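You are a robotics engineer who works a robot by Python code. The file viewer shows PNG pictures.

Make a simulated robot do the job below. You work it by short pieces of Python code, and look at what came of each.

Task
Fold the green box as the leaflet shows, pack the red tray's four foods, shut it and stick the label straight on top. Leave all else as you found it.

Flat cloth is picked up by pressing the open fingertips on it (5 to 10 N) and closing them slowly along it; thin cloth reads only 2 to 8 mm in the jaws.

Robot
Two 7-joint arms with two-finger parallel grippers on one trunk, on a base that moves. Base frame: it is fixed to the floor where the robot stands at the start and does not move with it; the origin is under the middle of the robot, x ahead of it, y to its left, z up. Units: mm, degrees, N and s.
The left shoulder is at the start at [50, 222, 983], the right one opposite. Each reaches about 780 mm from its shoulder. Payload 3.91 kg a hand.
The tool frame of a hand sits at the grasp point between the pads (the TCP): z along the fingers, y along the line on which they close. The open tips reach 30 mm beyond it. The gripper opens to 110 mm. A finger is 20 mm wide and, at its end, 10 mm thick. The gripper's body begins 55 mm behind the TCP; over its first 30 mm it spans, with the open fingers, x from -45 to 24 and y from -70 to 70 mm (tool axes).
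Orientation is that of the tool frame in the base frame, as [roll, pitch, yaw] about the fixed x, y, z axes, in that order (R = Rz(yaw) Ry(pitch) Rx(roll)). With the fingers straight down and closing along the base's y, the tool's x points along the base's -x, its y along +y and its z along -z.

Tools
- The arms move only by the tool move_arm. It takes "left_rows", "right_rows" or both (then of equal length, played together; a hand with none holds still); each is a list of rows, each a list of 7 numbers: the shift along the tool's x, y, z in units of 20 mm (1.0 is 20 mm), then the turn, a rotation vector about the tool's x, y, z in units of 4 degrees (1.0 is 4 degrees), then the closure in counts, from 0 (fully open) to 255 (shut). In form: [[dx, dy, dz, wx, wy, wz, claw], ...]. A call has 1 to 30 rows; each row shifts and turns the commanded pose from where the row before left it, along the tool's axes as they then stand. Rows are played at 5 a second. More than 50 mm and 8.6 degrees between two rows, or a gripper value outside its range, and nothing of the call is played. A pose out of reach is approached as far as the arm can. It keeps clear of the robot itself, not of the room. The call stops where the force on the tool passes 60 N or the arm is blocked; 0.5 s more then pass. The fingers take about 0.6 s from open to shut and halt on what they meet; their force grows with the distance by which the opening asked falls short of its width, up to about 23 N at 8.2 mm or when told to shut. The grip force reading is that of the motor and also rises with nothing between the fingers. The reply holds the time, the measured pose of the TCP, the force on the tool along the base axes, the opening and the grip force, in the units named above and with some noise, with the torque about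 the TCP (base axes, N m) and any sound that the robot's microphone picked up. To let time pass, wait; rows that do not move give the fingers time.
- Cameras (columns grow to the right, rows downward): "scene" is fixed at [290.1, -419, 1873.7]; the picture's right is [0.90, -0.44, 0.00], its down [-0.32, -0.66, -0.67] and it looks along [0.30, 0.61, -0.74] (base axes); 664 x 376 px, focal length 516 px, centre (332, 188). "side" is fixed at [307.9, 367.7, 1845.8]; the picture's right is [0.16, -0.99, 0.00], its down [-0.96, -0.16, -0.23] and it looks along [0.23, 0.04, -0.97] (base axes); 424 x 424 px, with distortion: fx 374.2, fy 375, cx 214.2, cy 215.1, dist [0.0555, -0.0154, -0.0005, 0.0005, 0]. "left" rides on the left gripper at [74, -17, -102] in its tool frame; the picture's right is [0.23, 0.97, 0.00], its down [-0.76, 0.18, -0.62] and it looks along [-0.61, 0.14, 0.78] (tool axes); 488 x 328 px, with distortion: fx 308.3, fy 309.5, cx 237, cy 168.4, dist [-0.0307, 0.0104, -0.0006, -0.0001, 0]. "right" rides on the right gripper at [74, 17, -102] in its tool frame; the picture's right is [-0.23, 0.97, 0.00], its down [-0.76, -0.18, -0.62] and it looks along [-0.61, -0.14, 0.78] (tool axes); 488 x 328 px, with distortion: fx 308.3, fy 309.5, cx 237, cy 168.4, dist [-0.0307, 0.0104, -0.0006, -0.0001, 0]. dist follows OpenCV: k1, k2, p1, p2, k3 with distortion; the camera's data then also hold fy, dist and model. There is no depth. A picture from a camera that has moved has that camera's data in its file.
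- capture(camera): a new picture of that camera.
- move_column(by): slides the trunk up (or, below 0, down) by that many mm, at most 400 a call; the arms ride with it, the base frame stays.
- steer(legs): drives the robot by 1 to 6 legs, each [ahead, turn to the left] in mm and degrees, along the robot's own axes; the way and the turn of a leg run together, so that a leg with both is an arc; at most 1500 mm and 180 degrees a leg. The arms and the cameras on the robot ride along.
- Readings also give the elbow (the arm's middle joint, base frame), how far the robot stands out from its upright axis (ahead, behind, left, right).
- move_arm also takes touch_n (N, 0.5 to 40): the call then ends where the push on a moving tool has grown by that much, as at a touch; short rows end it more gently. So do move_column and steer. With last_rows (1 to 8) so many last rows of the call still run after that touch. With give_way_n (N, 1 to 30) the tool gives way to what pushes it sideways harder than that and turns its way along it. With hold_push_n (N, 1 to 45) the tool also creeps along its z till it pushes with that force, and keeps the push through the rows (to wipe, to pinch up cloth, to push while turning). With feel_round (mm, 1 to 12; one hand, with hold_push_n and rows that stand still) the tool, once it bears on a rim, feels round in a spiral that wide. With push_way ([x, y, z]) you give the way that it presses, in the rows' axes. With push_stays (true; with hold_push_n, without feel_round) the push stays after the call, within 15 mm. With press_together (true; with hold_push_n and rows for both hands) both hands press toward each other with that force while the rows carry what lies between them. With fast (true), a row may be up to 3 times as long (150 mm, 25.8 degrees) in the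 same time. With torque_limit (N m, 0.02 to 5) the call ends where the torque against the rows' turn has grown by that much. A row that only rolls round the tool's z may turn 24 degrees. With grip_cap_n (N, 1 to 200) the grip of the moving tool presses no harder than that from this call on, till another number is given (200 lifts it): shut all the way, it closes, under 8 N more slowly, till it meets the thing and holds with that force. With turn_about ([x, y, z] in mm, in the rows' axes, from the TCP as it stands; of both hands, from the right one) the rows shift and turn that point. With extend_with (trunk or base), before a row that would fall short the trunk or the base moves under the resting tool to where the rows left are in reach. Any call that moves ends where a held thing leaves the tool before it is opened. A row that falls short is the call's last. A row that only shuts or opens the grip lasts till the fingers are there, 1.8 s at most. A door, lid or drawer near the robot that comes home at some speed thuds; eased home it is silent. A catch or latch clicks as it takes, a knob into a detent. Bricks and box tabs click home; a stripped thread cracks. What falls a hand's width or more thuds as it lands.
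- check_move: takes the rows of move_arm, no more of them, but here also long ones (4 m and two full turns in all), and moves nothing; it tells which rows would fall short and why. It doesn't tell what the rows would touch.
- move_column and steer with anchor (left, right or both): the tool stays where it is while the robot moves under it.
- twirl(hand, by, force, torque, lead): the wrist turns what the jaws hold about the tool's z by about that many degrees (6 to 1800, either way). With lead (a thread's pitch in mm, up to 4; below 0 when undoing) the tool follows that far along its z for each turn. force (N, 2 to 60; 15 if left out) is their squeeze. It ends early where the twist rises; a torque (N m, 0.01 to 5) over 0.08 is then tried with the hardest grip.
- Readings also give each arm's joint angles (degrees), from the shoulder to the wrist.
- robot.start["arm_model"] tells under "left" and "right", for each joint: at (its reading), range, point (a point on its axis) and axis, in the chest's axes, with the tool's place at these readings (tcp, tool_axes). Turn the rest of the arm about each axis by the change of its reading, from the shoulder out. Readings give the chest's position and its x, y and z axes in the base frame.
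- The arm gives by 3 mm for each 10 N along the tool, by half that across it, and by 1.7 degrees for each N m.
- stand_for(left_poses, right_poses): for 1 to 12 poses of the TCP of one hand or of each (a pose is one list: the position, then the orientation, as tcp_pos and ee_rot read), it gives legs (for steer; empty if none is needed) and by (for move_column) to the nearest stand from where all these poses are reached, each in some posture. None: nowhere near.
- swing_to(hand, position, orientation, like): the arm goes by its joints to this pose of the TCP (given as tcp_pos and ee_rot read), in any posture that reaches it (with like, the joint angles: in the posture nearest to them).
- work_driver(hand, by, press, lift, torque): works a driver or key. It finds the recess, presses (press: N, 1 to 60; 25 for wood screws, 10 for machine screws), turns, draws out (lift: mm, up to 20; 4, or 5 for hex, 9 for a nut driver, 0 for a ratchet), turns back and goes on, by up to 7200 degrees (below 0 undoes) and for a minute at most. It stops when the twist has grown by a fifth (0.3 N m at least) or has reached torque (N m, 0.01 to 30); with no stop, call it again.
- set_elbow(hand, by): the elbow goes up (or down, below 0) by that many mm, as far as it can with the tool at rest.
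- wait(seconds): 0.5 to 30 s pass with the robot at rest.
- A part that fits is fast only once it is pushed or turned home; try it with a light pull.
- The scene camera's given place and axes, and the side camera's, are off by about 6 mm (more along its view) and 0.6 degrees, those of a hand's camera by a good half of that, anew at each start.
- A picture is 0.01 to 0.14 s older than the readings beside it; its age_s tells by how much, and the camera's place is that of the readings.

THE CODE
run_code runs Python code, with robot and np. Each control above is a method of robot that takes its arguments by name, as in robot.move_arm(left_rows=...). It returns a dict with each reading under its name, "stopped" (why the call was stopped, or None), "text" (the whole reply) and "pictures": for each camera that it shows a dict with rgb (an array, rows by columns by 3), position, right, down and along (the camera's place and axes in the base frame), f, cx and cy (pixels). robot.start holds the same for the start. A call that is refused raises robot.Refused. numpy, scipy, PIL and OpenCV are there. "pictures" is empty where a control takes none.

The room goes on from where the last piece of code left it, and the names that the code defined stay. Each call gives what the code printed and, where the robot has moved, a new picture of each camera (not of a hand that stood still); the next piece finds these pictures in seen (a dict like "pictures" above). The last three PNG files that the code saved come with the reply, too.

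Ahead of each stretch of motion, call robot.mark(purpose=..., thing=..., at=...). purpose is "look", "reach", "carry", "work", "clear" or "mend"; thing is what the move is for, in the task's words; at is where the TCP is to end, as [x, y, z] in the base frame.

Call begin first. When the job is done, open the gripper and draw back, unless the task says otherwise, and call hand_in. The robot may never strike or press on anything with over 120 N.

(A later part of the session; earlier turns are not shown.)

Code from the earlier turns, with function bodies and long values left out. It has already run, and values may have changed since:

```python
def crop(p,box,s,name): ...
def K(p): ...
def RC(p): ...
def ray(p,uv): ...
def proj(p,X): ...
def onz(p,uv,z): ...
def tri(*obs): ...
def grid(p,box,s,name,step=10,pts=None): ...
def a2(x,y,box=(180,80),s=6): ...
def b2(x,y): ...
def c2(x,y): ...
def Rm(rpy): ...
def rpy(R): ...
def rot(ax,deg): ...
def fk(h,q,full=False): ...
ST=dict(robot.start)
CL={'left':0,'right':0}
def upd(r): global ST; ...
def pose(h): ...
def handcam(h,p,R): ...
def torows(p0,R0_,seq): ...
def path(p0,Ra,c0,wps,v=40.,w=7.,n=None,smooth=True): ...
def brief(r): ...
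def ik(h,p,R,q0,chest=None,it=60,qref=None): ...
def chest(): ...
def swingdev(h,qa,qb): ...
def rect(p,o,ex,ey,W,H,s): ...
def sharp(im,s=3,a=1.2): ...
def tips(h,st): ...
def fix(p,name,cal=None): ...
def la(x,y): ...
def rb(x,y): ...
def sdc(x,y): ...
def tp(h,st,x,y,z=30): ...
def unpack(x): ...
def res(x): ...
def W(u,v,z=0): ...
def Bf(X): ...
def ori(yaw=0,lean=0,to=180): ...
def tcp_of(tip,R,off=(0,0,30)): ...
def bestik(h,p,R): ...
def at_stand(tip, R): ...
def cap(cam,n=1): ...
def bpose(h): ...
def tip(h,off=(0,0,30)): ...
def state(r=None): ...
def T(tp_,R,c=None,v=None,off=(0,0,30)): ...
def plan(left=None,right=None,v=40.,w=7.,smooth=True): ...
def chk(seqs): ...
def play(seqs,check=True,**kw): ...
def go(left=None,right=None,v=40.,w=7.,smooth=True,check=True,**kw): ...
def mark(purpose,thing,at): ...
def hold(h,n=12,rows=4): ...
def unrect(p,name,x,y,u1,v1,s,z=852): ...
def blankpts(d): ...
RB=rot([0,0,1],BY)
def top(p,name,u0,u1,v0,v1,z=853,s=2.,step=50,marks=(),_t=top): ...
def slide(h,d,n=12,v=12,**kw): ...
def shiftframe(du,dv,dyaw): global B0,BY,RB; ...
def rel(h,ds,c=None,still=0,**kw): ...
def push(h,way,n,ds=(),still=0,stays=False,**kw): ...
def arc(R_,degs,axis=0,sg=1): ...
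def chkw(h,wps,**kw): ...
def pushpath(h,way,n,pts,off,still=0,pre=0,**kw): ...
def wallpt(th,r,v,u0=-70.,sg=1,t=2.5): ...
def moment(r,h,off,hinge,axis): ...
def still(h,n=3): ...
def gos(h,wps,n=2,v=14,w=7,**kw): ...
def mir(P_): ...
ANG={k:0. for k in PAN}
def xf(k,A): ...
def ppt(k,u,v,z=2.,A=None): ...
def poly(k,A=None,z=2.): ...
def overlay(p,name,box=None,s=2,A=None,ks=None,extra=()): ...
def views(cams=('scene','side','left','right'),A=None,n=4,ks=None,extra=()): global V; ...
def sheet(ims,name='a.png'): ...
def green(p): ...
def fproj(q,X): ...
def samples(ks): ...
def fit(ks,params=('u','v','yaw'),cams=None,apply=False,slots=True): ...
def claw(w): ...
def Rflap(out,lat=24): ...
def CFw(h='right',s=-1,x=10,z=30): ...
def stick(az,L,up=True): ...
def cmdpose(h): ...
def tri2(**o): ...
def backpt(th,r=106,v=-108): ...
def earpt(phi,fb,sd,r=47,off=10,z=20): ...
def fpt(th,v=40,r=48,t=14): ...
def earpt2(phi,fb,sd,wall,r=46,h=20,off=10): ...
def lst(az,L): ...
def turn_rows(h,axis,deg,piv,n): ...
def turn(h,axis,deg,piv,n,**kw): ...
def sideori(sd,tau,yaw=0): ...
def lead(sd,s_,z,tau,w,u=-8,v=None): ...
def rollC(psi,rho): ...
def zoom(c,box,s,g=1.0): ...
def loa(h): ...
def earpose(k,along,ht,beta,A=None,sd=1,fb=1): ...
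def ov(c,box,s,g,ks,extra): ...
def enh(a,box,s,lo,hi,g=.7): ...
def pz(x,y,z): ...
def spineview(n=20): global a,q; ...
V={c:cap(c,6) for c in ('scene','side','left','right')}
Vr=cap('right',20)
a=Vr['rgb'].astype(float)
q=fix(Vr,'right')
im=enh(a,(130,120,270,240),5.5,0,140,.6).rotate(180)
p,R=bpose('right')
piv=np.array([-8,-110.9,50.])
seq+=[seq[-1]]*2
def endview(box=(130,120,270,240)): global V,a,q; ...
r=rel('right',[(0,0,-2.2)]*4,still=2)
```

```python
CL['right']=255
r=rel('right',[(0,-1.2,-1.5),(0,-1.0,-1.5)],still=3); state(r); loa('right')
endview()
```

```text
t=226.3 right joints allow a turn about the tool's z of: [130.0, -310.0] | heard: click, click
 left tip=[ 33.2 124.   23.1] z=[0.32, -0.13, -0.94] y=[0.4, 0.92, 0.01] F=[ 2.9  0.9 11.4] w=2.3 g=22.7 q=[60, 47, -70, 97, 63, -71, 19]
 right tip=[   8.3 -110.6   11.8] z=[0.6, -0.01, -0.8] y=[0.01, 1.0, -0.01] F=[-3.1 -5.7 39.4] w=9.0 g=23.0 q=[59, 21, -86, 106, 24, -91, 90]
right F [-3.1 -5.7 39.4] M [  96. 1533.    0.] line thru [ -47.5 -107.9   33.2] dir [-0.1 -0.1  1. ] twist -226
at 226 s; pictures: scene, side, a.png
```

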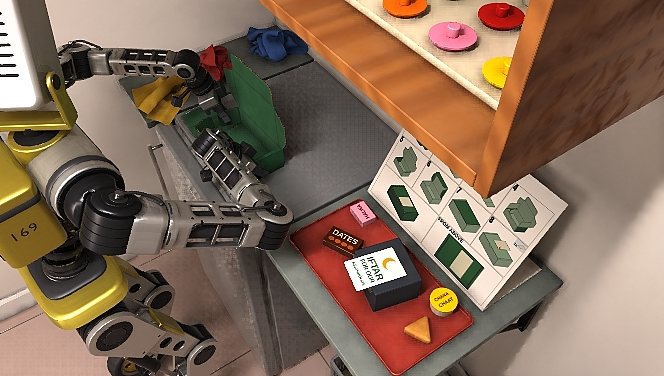

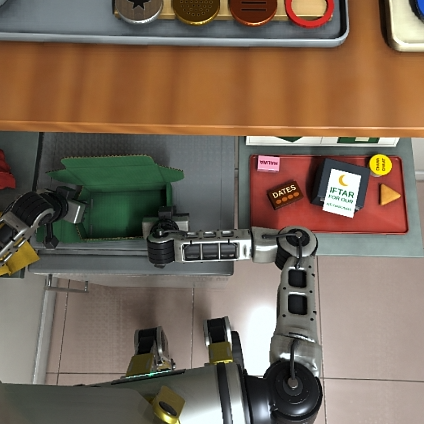

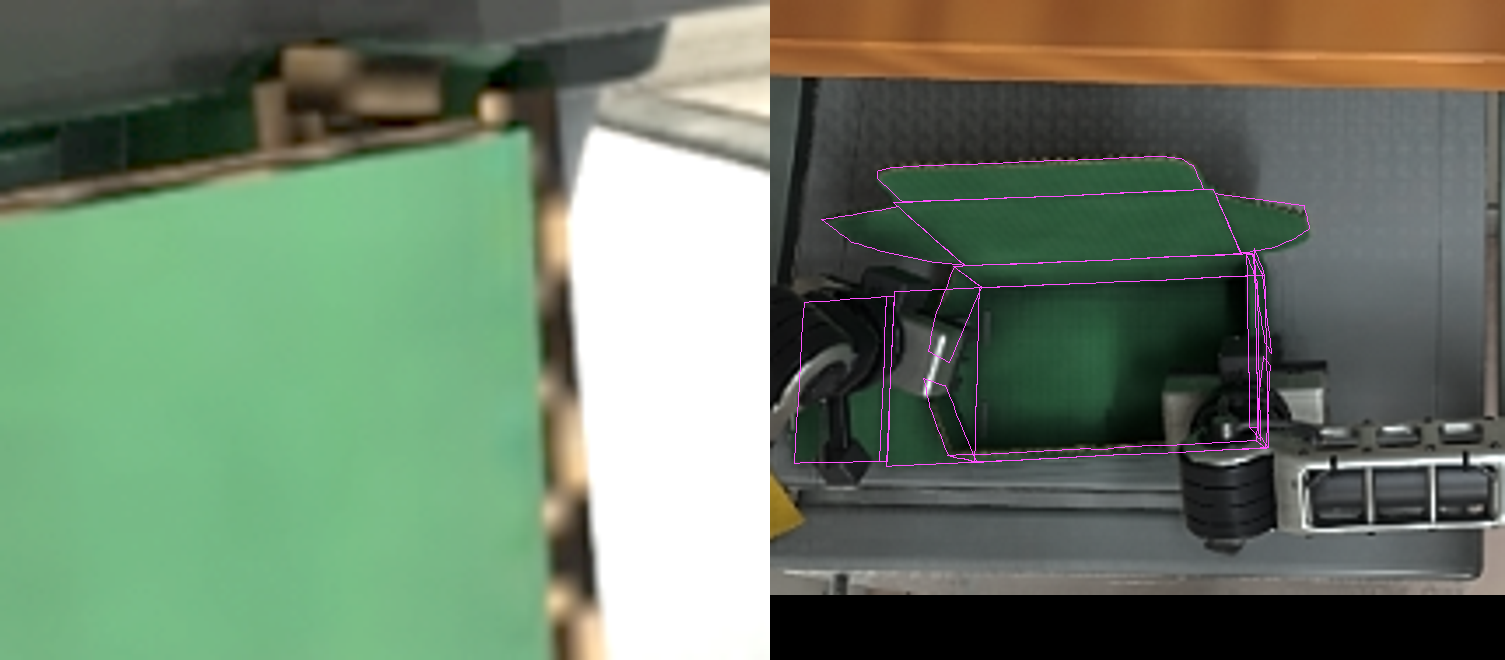

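```python
ANG.update(sR=90,pR=75,iR=105,eFR=90,eBR=90)
pl,Rl=bpose('left');tl=tip('left');pr,Rr=bpose('right');tr=tip('right')
Rs=sideori(1,40)
wl=[T(tl,Rl,claw(18)),T(tl+[-3,-22,14],rot([0,0,1],10)@Rl,claw(20),14),T(tl+[-8,-22,62],rot([0,0,1],14)@Rl,claw(20),25),T((22,190,125),sideori(1,20),255),T((20,280,75),Rs,255)]
wr=[T(tr+[0,0,1.0],Rr,255)]
s=plan(left=wl,right=wr,v=38);print(len(s['left']),chk(s))
mark('reach','left side wall of the green box',wl[-1][0])
r=play(s);state(r)
ANG['back']=83
views()
```

```text
13 every row is in reach
t=229.8 left joints allow a turn about the tool's z of: [150.0, -180.0] | right joints allow a turn about the tool's z of: [130.0, -310.0]
 left tip=[ 24.4 284.8  71.6] z=[-0.02, -0.65, -0.76] y=[-0.0, 0.76, -0.65] F=[ 0.6  0.2 -0.8] w=0.0 g=17.1 q=[66, 43, -51, 36, 100, -102, -14]
 right tip=[   7.9 -114.1   12.3] z=[0.61, -0.01, -0.79] y=[0.01, 1.0, -0.01] F=[ 0.8 -0.7  0.3] w=9.0 g=23.5 q=[59, 22, -86, 108, 23, -92, 90]
at 230 s; pictures: scene, right, left, side, a.png
```

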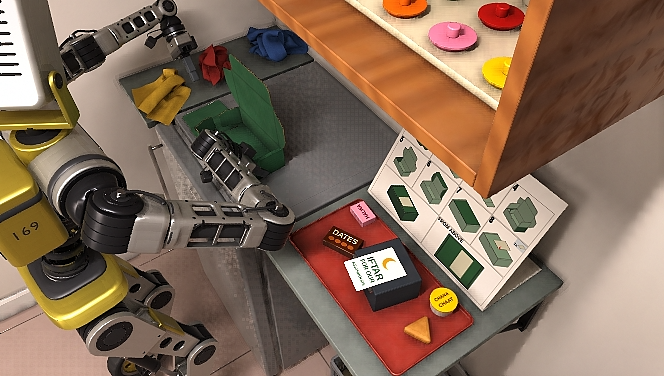

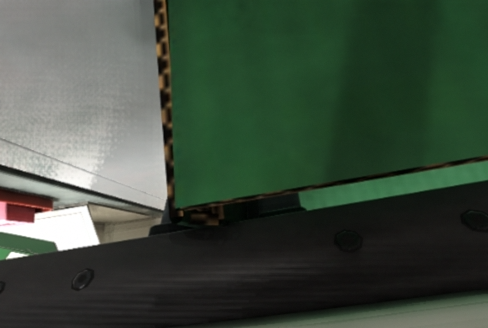

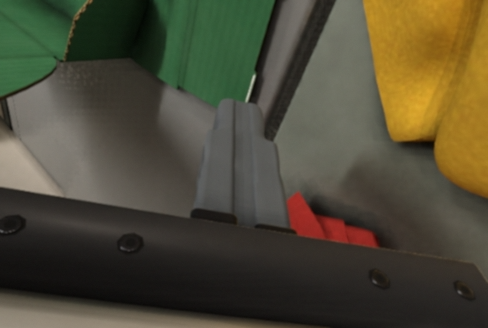

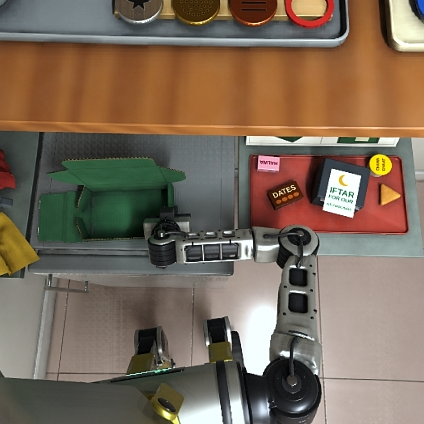

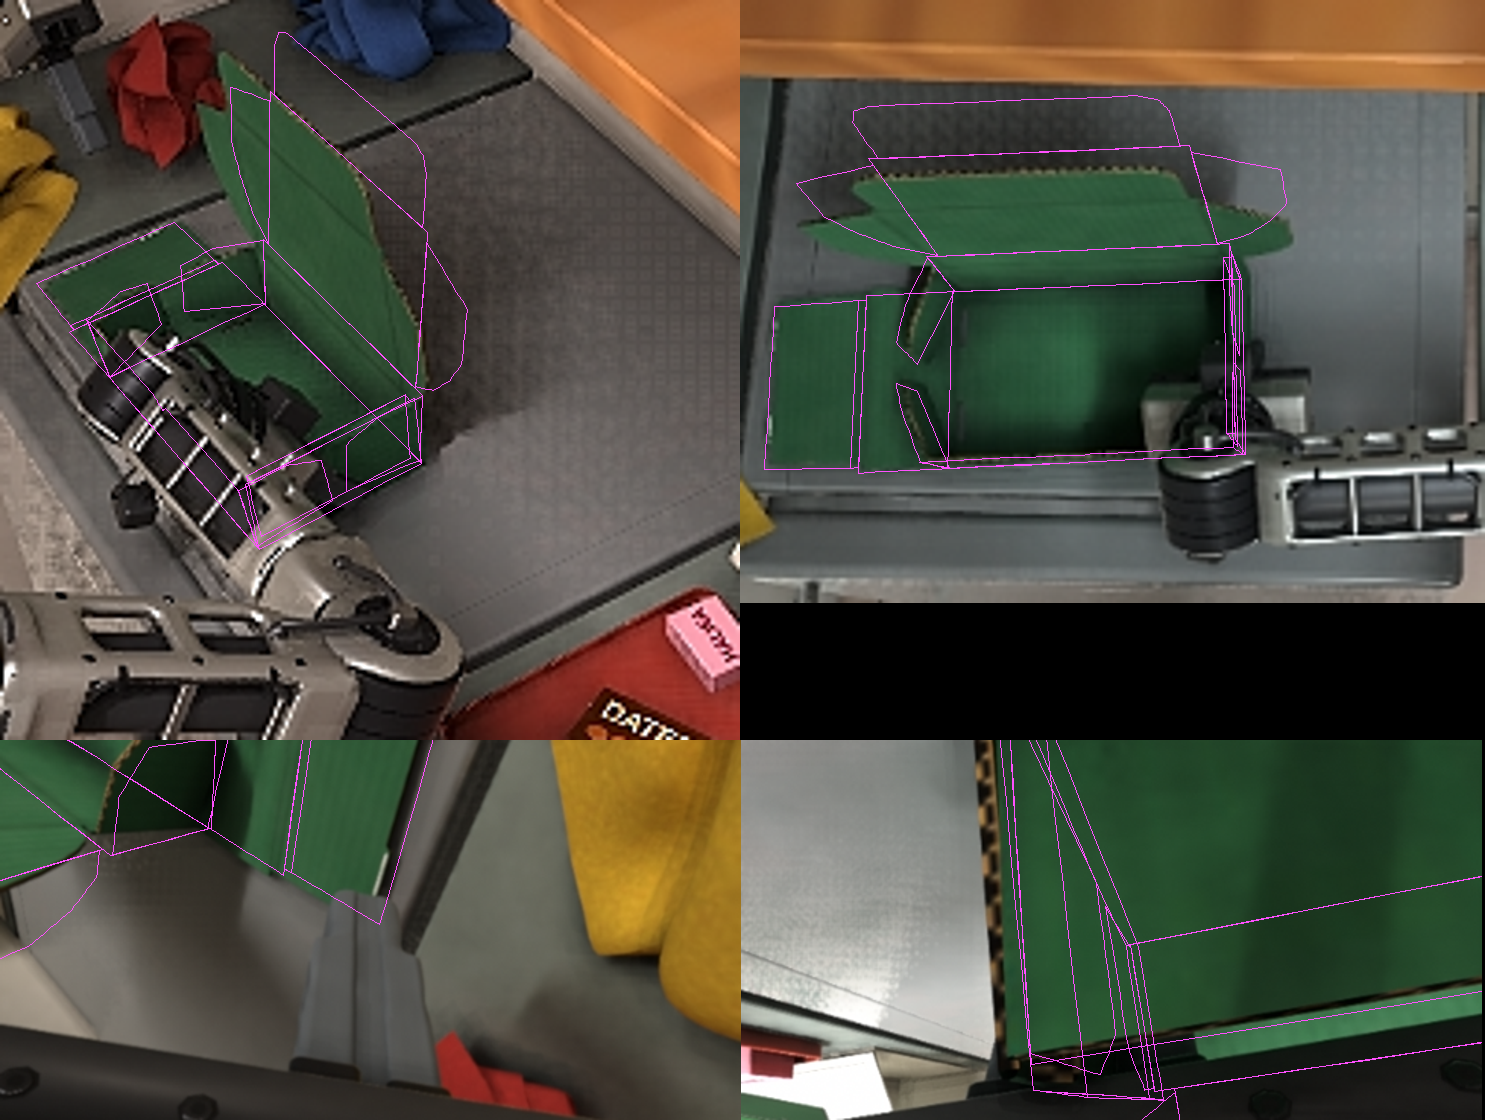

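```python
ANG['back']=93;ANG['eBL']=75;ANG['eFL']=76
shiftframe(0,-3,0)
for i in range(2): d=fit(['sL','iL','front','eFL','eBL','fL','tuck','fR'],params=('u','v','yaw','front','back','fR','eFL','eBL','lid'),cams=('scene','side','left'),apply=True)
print({k:round(float(v),1) for k,v in ANG.items()});state()
sheet([overlay(V['scene'],'scene',(170,40,370,240),3.7),overlay(V['side'],'side',(30,150,130,260),6),overlay(V['left'],'left',(0,0,488,250),1.52),overlay(V['right'],'right',(0,0,488,250),1.52)])
```

```text
fit {'u': np.float64(1.4), 'v': np.float64(0.2), 'yaw': np.float64(-0.7), 'front': np.float64(-2.9), 'back': np.float64(2.0), 'fR': np.float64(2.4), 'eFL': np.float64(2.8), 'eBL': np.float64(0.8), 'lid': np.float64(-0.6)} 150
fit {'u': np.float64(0.5), 'v': np.float64(0.3), 'yaw': np.float64(0.1), 'front': np.float64(-0.3), 'back': np.float64(0.1), 'fR': np.float64(2.0), 'eFL': np.float64(0.8), 'eBL': np.float64(0.6), 'lid': np.float64(0.0)} 150
{'base': 0.0, 'front': 81.8, 'back': 95.0, 'eFL': 79.6, 'eFR': 90.0, 'eBL': 76.4, 'eBR': 90.0, 'lid': -3.0, 'tuck': 0.0, 'fL': 0.0, 'fR': 9.0, 'sL': 0.0, 'pL': 0.0, 'iL': 0.0, 'sR': 90.0, 'pR': 75.0, 'iR': 105.0}
 left tip=[ 19.7 287.6  71.6] z=[-0.02, -0.65, -0.76] y=[-0.01, 0.76, -0.65] F=[ 0.6  0.2 -0.8] w=0.0 g=17.1 q=[66, 43, -51, 36, 100, -102, -14]
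 right tip=[   7.2 -111.5   12.3] z=[0.61, -0.01, -0.79] y=[-0.0, 1.0, -0.01] F=[ 0.8 -0.7  0.3] w=9.0 g=23.5 q=[59, 22, -86, 108, 23, -92, 90]
at 230 s; pictures: a.png
```

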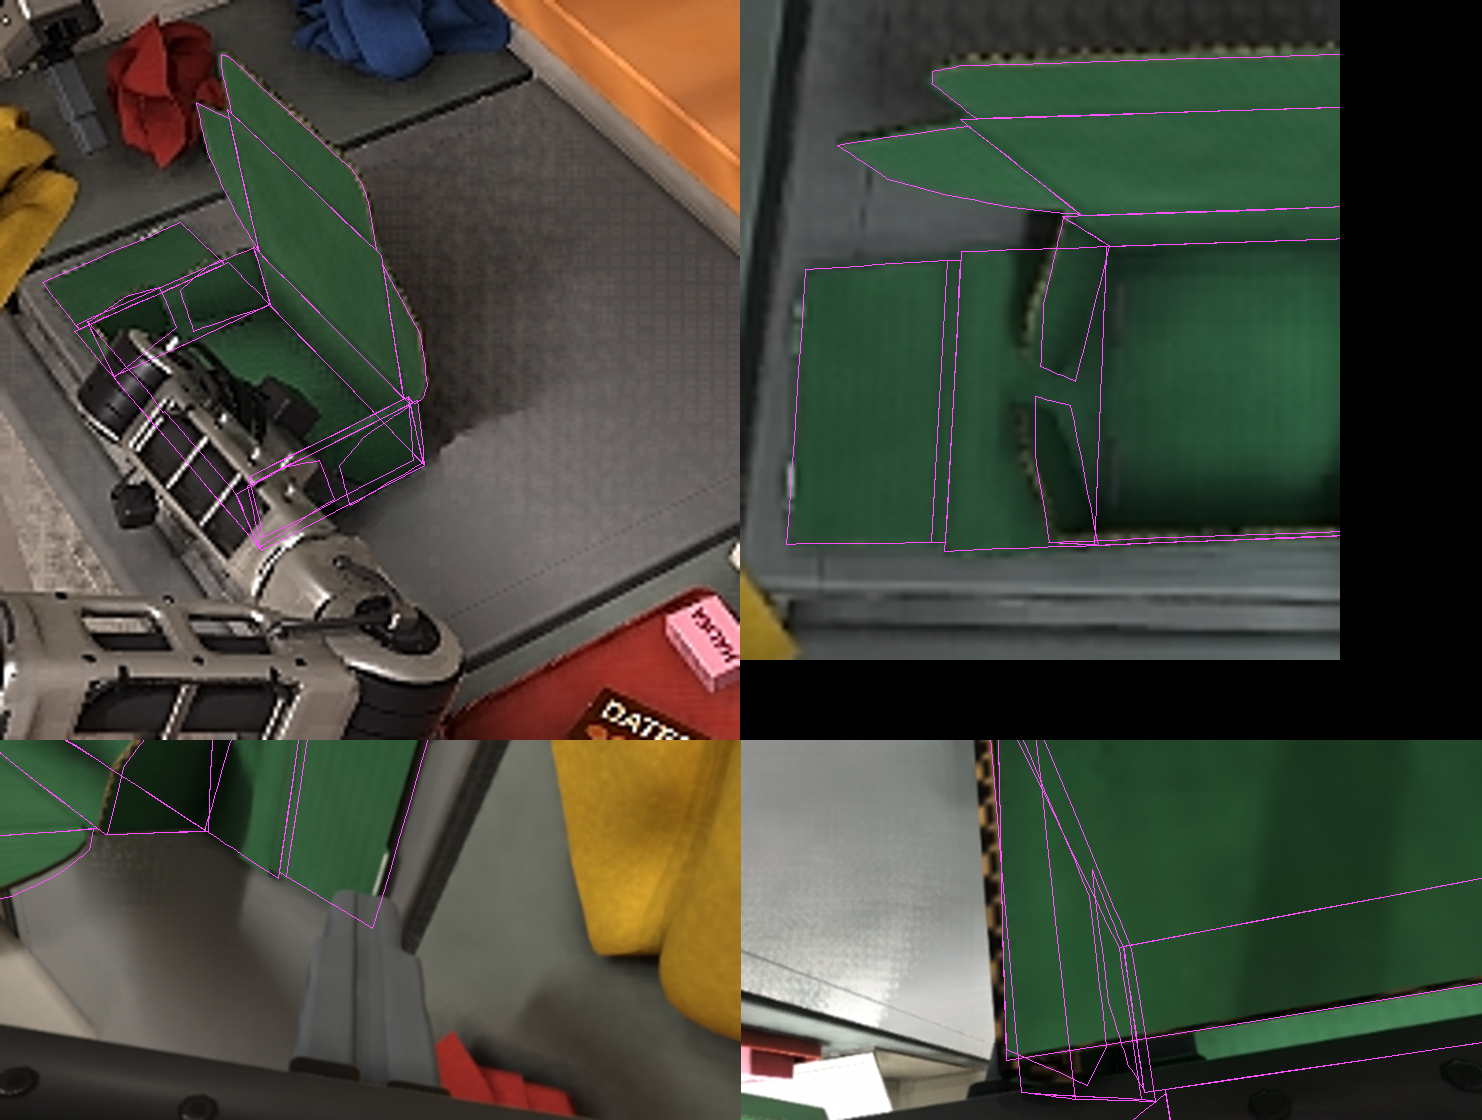

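```python
ANG.update(back=92,lid=0,eBL=74,eFL=75,front=83)
pr,Rr=bpose('right');piv=np.array([0,-114.6,-1.])
def tiltpose(a_): 
    Rx=rot([1,0,0],a_);return (piv+Rx@(pr-piv),Rx@Rr,255)
wr=[tiltpose(6),tiltpose(12)]
wl=[T((6,268,52),Rs,255)]
mark('work','left side wall of the green box',tcp_of((5,230,46),Rs))
r=go(left=wl,right=wr,v=12,w=3)
r=gos('left',[T((5,232,46),Rs,255)],n=1,v=14);state(r)
views(ks=['base'])
```

```text
t=232.2 left joints allow a turn about the tool's z of: [170.0, -180.0]
 left tip=[  4.6 231.7  48.7] z=[-0.0, -0.65, -0.76] y=[0.0, 0.76, -0.65] F=[-0.   1.5 -0.8] w=0.0 g=16.6 q=[55, 49, -50, 59, 105, -91, -3]
 right tip=[   5.4 -116.3   14.3] z=[0.62, 0.15, -0.77] y=[-0.0, 0.98, 0.19] F=[-0.2 -1.9 -0.7] w=8.9 g=23.1 q=[55, 29, -83, 114, 20, -82, 94]
at 232 s; pictures: scene, right, left, side, a.png
```

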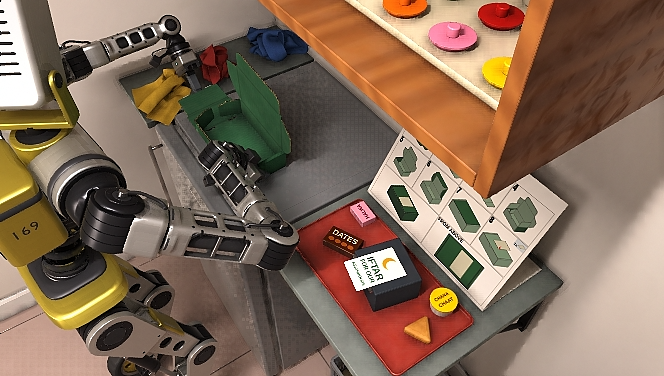

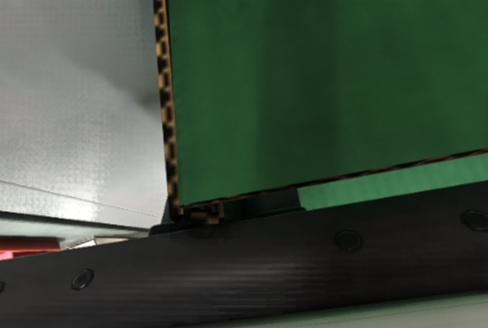

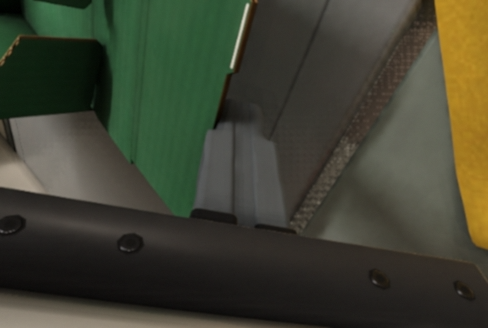

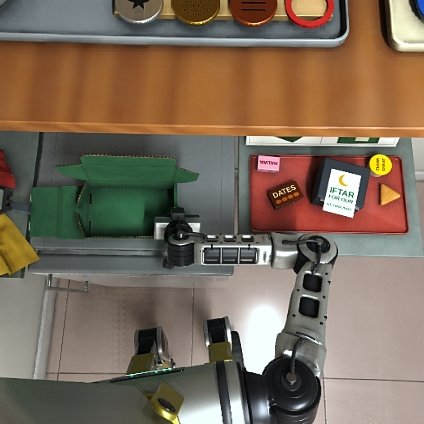

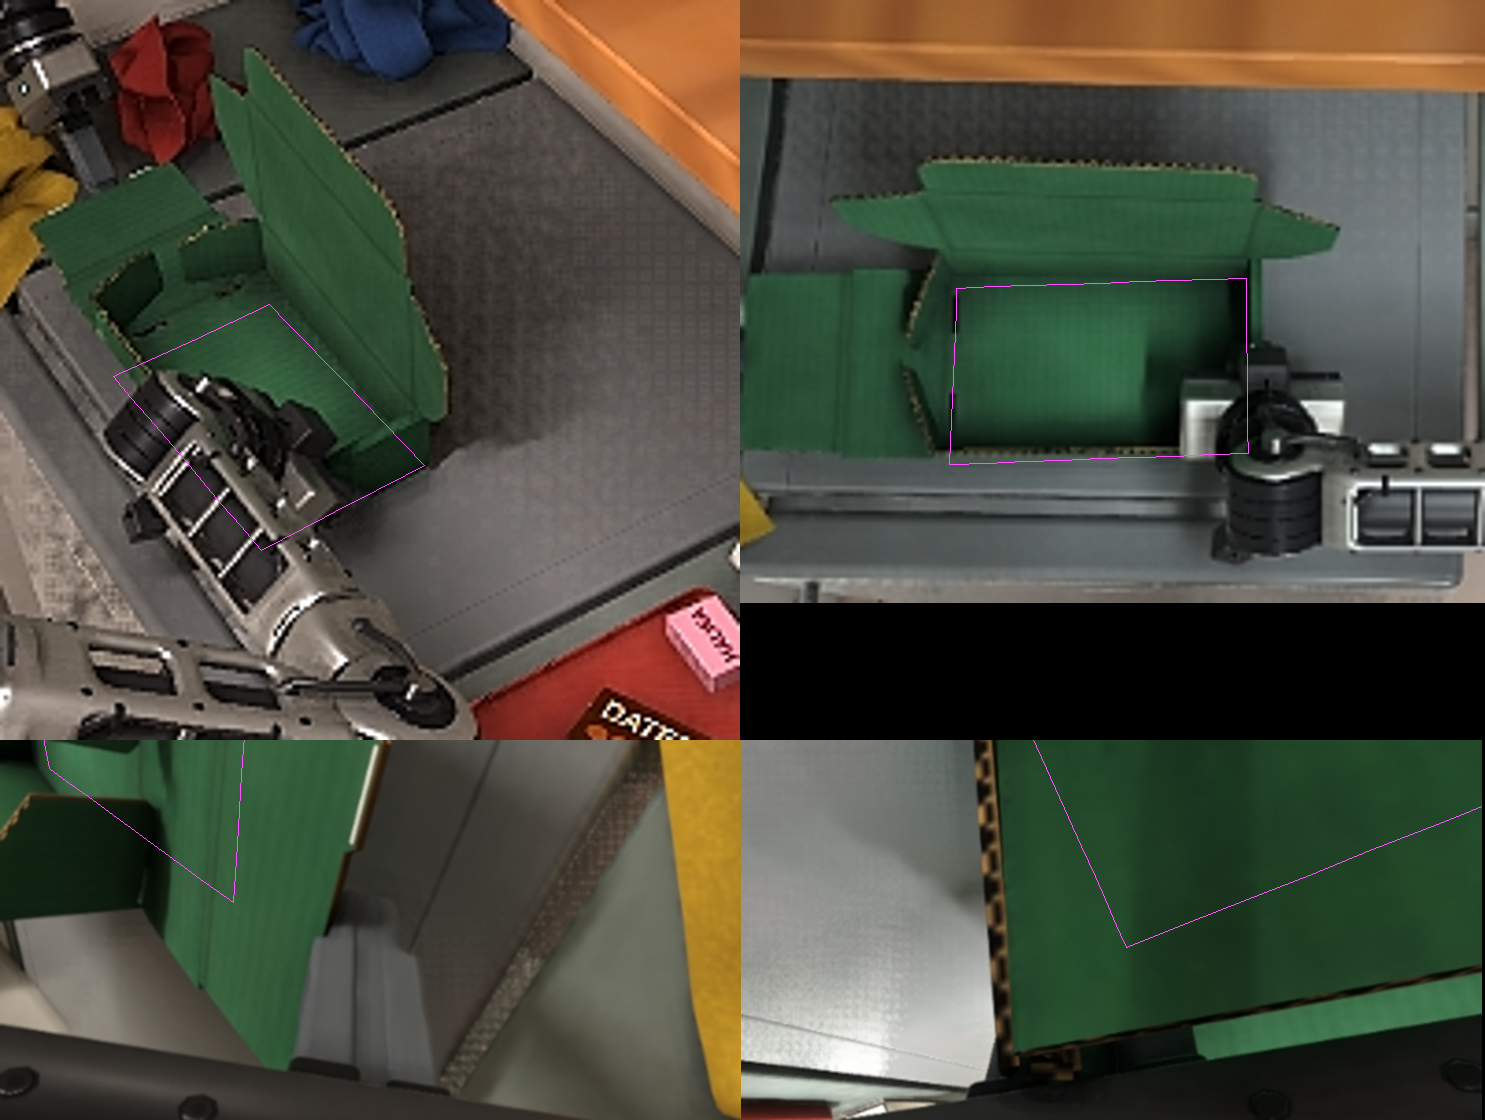

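```python
p0,R0_,_=tiltpose(-0.8)
wr=[tiltpose(6),(p0+[0,0,-1.0],R0_,255)]
wl=[T((5,228,44),Rs,255)]
mark('work','left side wall of the green box',wl[-1][0])
s=plan(left=wl,right=wr,v=12,w=2.2)
for h in s: s[h]+=[s[h][-1]]*2
r=play(s);state(r);print(RB.T@ST['left_mean force']);loa('right')
ANG.update(sL=28,back=88)
views()
```

```text
t=233.9 left joints allow a turn about the tool's z of: [170.0, -180.0] | right joints allow a turn about the tool's z of: [130.0, -310.0]
 left tip=[  6.3 226.8  42.3] z=[-0.0, -0.65, -0.76] y=[0.0, 0.76, -0.65] F=[-0.1  0.  -1.5] w=0.0 g=16.7 q=[55, 48, -50, 59, 105, -91, -3]
 right tip=[   6.  -110.1   13.2] z=[0.61, 0.0, -0.79] y=[-0.0, 1.0, -0.0] F=[ 1.4 -1.2  3.3] w=9.0 g=22.5 q=[59, 21, -86, 108, 23, -92, 90]
[-0.4  0.4 -1.8]
right F [ 1.4 -1.2  3.3] M [423. 130. -30.] line thru [-39.9  -9.2  85.2] dir [ 0.4 -0.3  0.9] twist 89
at 234 s; pictures: scene, right, left, side, a.png
```

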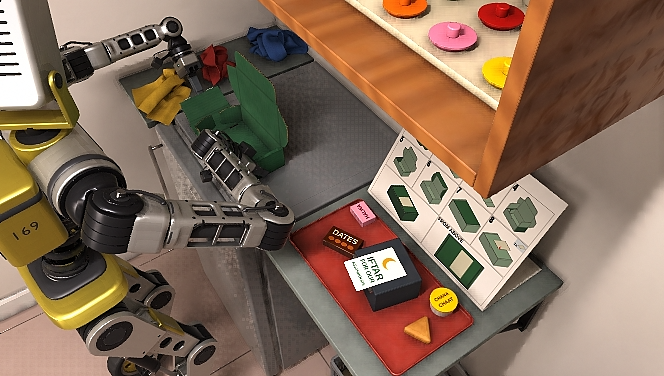

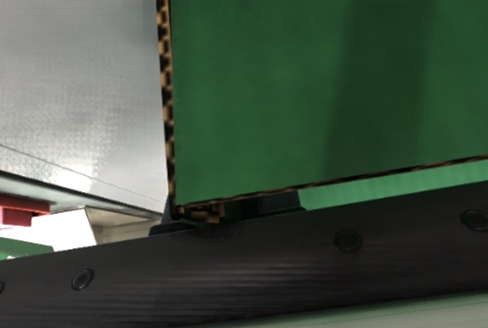

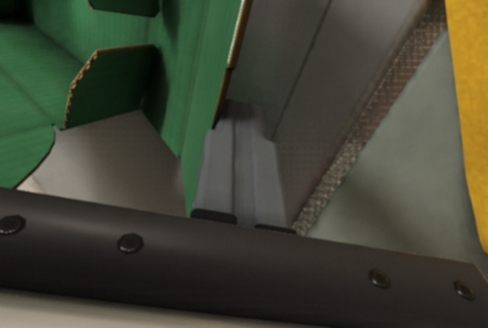

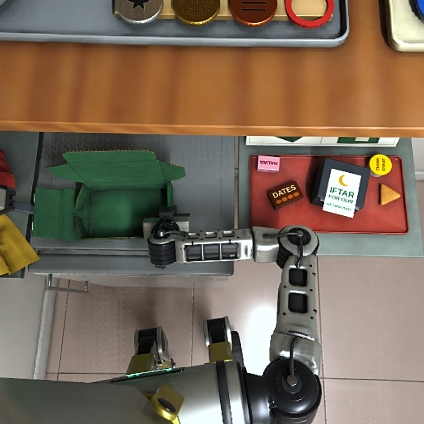

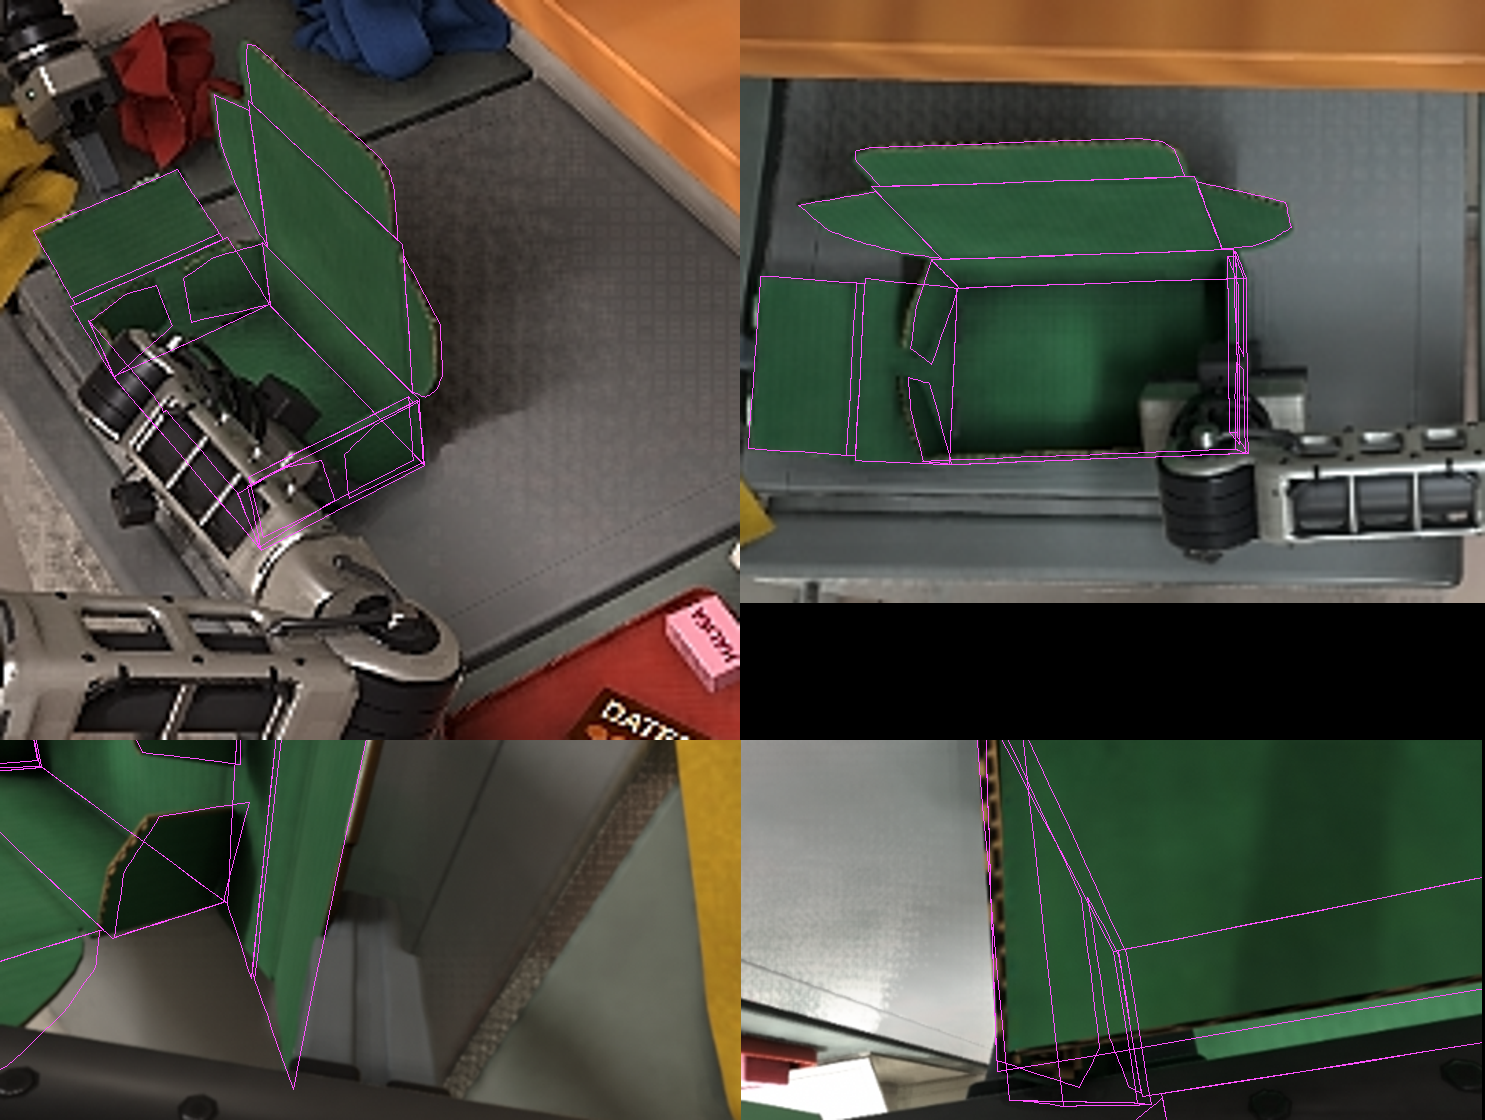

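```python
V={c:cap(c,10) for c in ('scene','side','left','right')}
a=V['left']['rgb'].astype(float)
sheet([enh(a,(40,0,260,200),3.5,0,140,.55),enh(V['scene']['rgb'].astype(float),(175,75,255,150),9,0,140,.6)])
d=fit(['sL','iL','eFL','eBL'],params=('sL','pL','eFL','eBL'),cams=('scene','side','left'))
q=fix(V['left'],'left');print(Bf(q['position']))
```

```text
fit {'sL': np.float64(-3.9), 'pL': np.float64(7.7), 'eFL': np.float64(-1.3), 'eBL': np.float64(-3.1)} 91
[-67.4 299.8 151.6]
at 234 s; pictures: a.png
```

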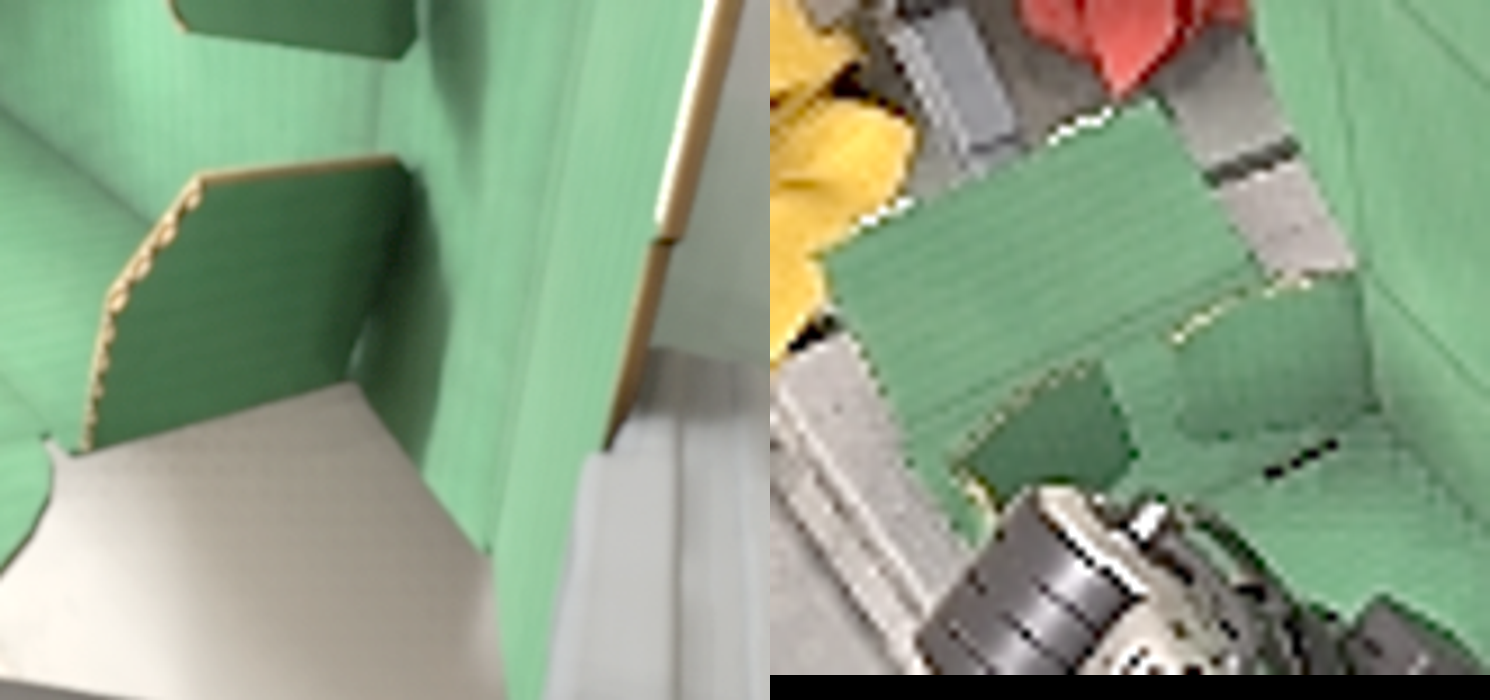

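```python
wl=[T((5,216,61),sideori(1,36),255)]
mark('work','left side wall of the green box',wl[-1][0])
r=gos('left',wl,n=2,v=6);state(r);print(RB.T@ST['left_mean force']);loa('right')
V={c:cap(c,8) for c in ('scene','side','left','right')}
a=V['left']['rgb'].astype(float)
ANG.update(sL=33,pL=10,eBL=74)
d=fit(['sL','iL','eFL','eBL','tuck','fL'],params=('sL','pL','eFL','eBL','back'),cams=('scene','side','left'),apply=True)
sheet([enh(a,(40,0,260,200),3.4,0,140,.55),enh(V['scene']['rgb'].astype(float),(175,70,255,145),9,0,140,.6),overlay(V['side'],'side',(30,150,130,260),5),overlay(V['left'],'left',(0,0,488,250),1.52)])
```

```text
t=235.3 left joints allow a turn about the tool's z of: [170.0, -170.0]
 left tip=[  4.9 215.6  61. ] z=[0.0, -0.58, -0.81] y=[-0.01, 0.81, -0.58] F=[ 0.7  0.1 -2.7] w=0.0 g=16.9 q=[57, 50, -51, 67, 102, -90, 4]
 right tip=[   5.8 -110.1   13.2] z=[0.61, 0.0, -0.79] y=[-0.01, 1.0, -0.0] F=[ 0.1 -1.6  3.6] w=9.0 g=23.5 q=[59, 22, -86, 108, 23, -92, 90]
[ 0.1  0.5 -1.7]
right F [ 0.1 -1.6  3.6] M [490. 158.  70.] line thru [-55.9   2.   89.3] dir [ 0.  -0.4  0.9] twist 8
fit {'sL': np.float64(-2.5), 'pL': np.float64(5.5), 'eFL': np.float64(-1.7), 'eBL': np.float64(4.1), 'back': np.float64(-1.7)} 130
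at 235 s; pictures: scene, left, side, a.png
```

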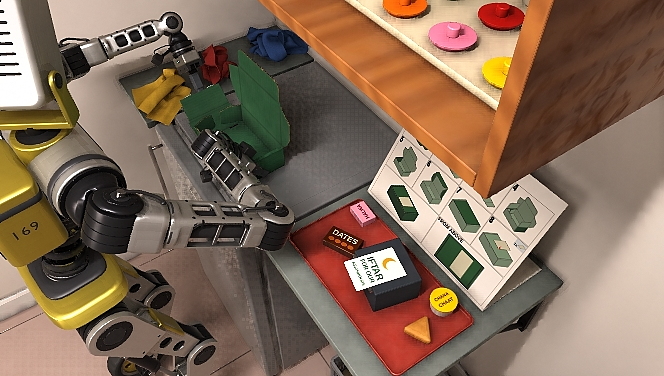

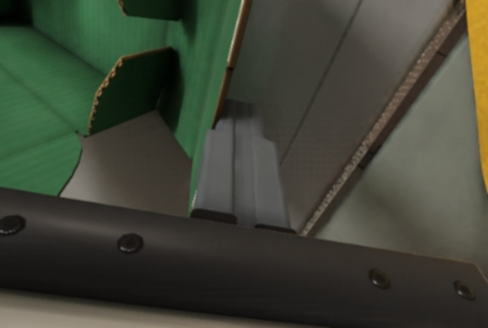

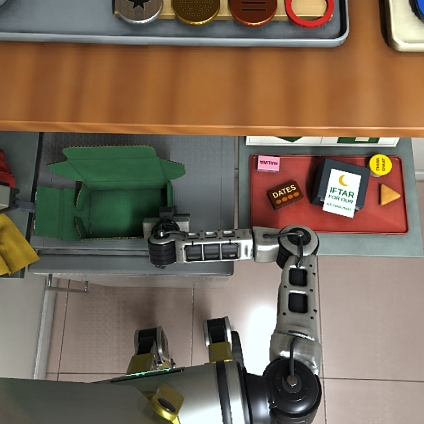

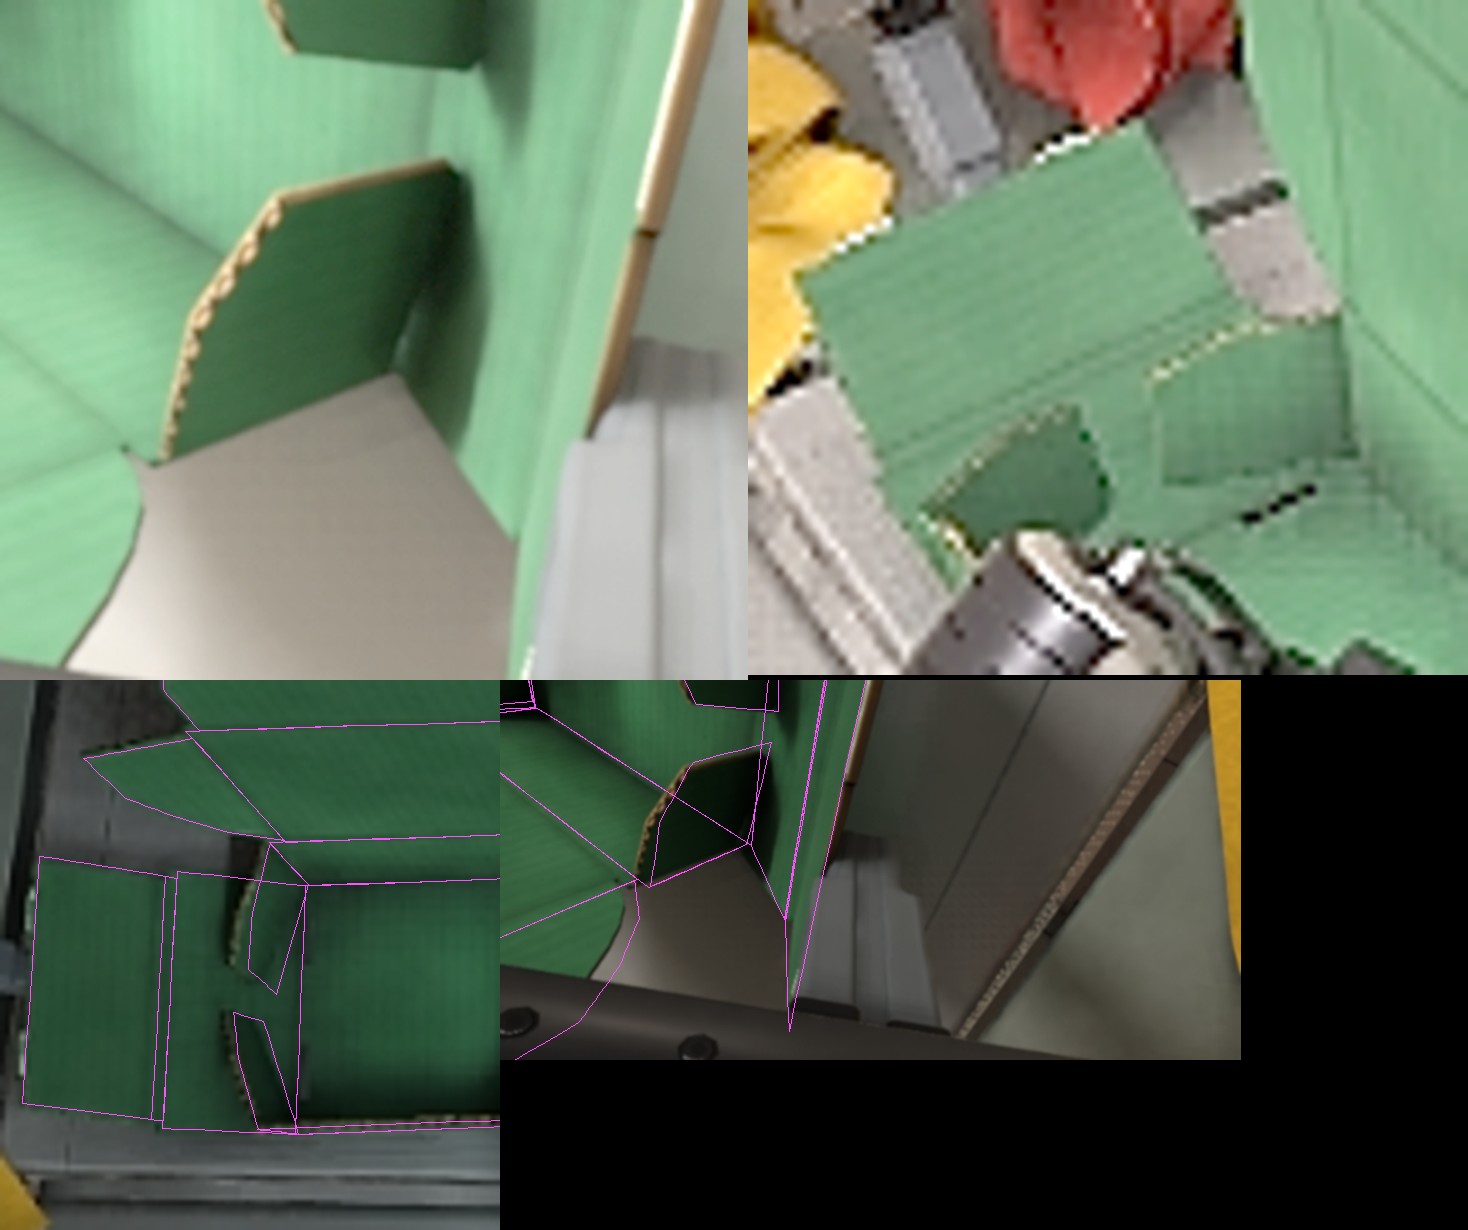

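```python
wl=[T((5,200,69),sideori(1,38),255),T((5,181,74),sideori(1,40),255)]
mark('work','left side wall of the green box',wl[-1][0])
r=gos('left',wl,n=2,v=7);state(r);print(RB.T@ST['left_mean force']);loa('right')
V={c:cap(c,8) for c in ('scene','side','left','right')}
a=V['left']['rgb'].astype(float)
ANG.update(sL=50,pL=14,eBL=80)
d=fit(['sL','iL','eFL','eBL','tuck','fL'],params=('sL','pL','eFL','eBL','back'),cams=('scene','side','left'),apply=True)
sheet([enh(a,(40,0,260,200),3.4,0,140,.55),enh(V['scene']['rgb'].astype(float),(175,70,255,145),9,0,140,.6),overlay(V['side'],'side',(30,150,130,260),5),overlay(V['left'],'left',(0,0,488,250),1.52)])
```

```text
t=236.8 left joints allow a turn about the tool's z of: [180.0, -170.0]
 left tip=[  5.5 182.   71.6] z=[-0.01, -0.64, -0.77] y=[-0.0, 0.77, -0.64] F=[ 0.4  2.3 -1. ] w=0.0 g=16.4 q=[56, 49, -51, 70, 106, -88, 8]
 right tip=[   7.1 -111.3   12.9] z=[0.6, -0.01, -0.8] y=[-0.0, 1.0, -0.01] F=[-0.6 -3.   2.9] w=9.0 g=22.4 q=[59, 22, -86, 108, 23, -92, 90]
[-0.5  2.5 -1.5]
right F [-0.6 -3.   2.9] M [ 335.  199. -160.] line thru [-15.9 -62.6  86.7] dir [-0.1 -0.7  0.7] twist -299
fit {'sL': np.float64(-28.8), 'pL': np.float64(56.5), 'eFL': np.float64(-0.7), 'eBL': np.float64(-5.3), 'back': np.float64(-0.3)} 148
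at 237 s; pictures: scene, left, side, a.png
```

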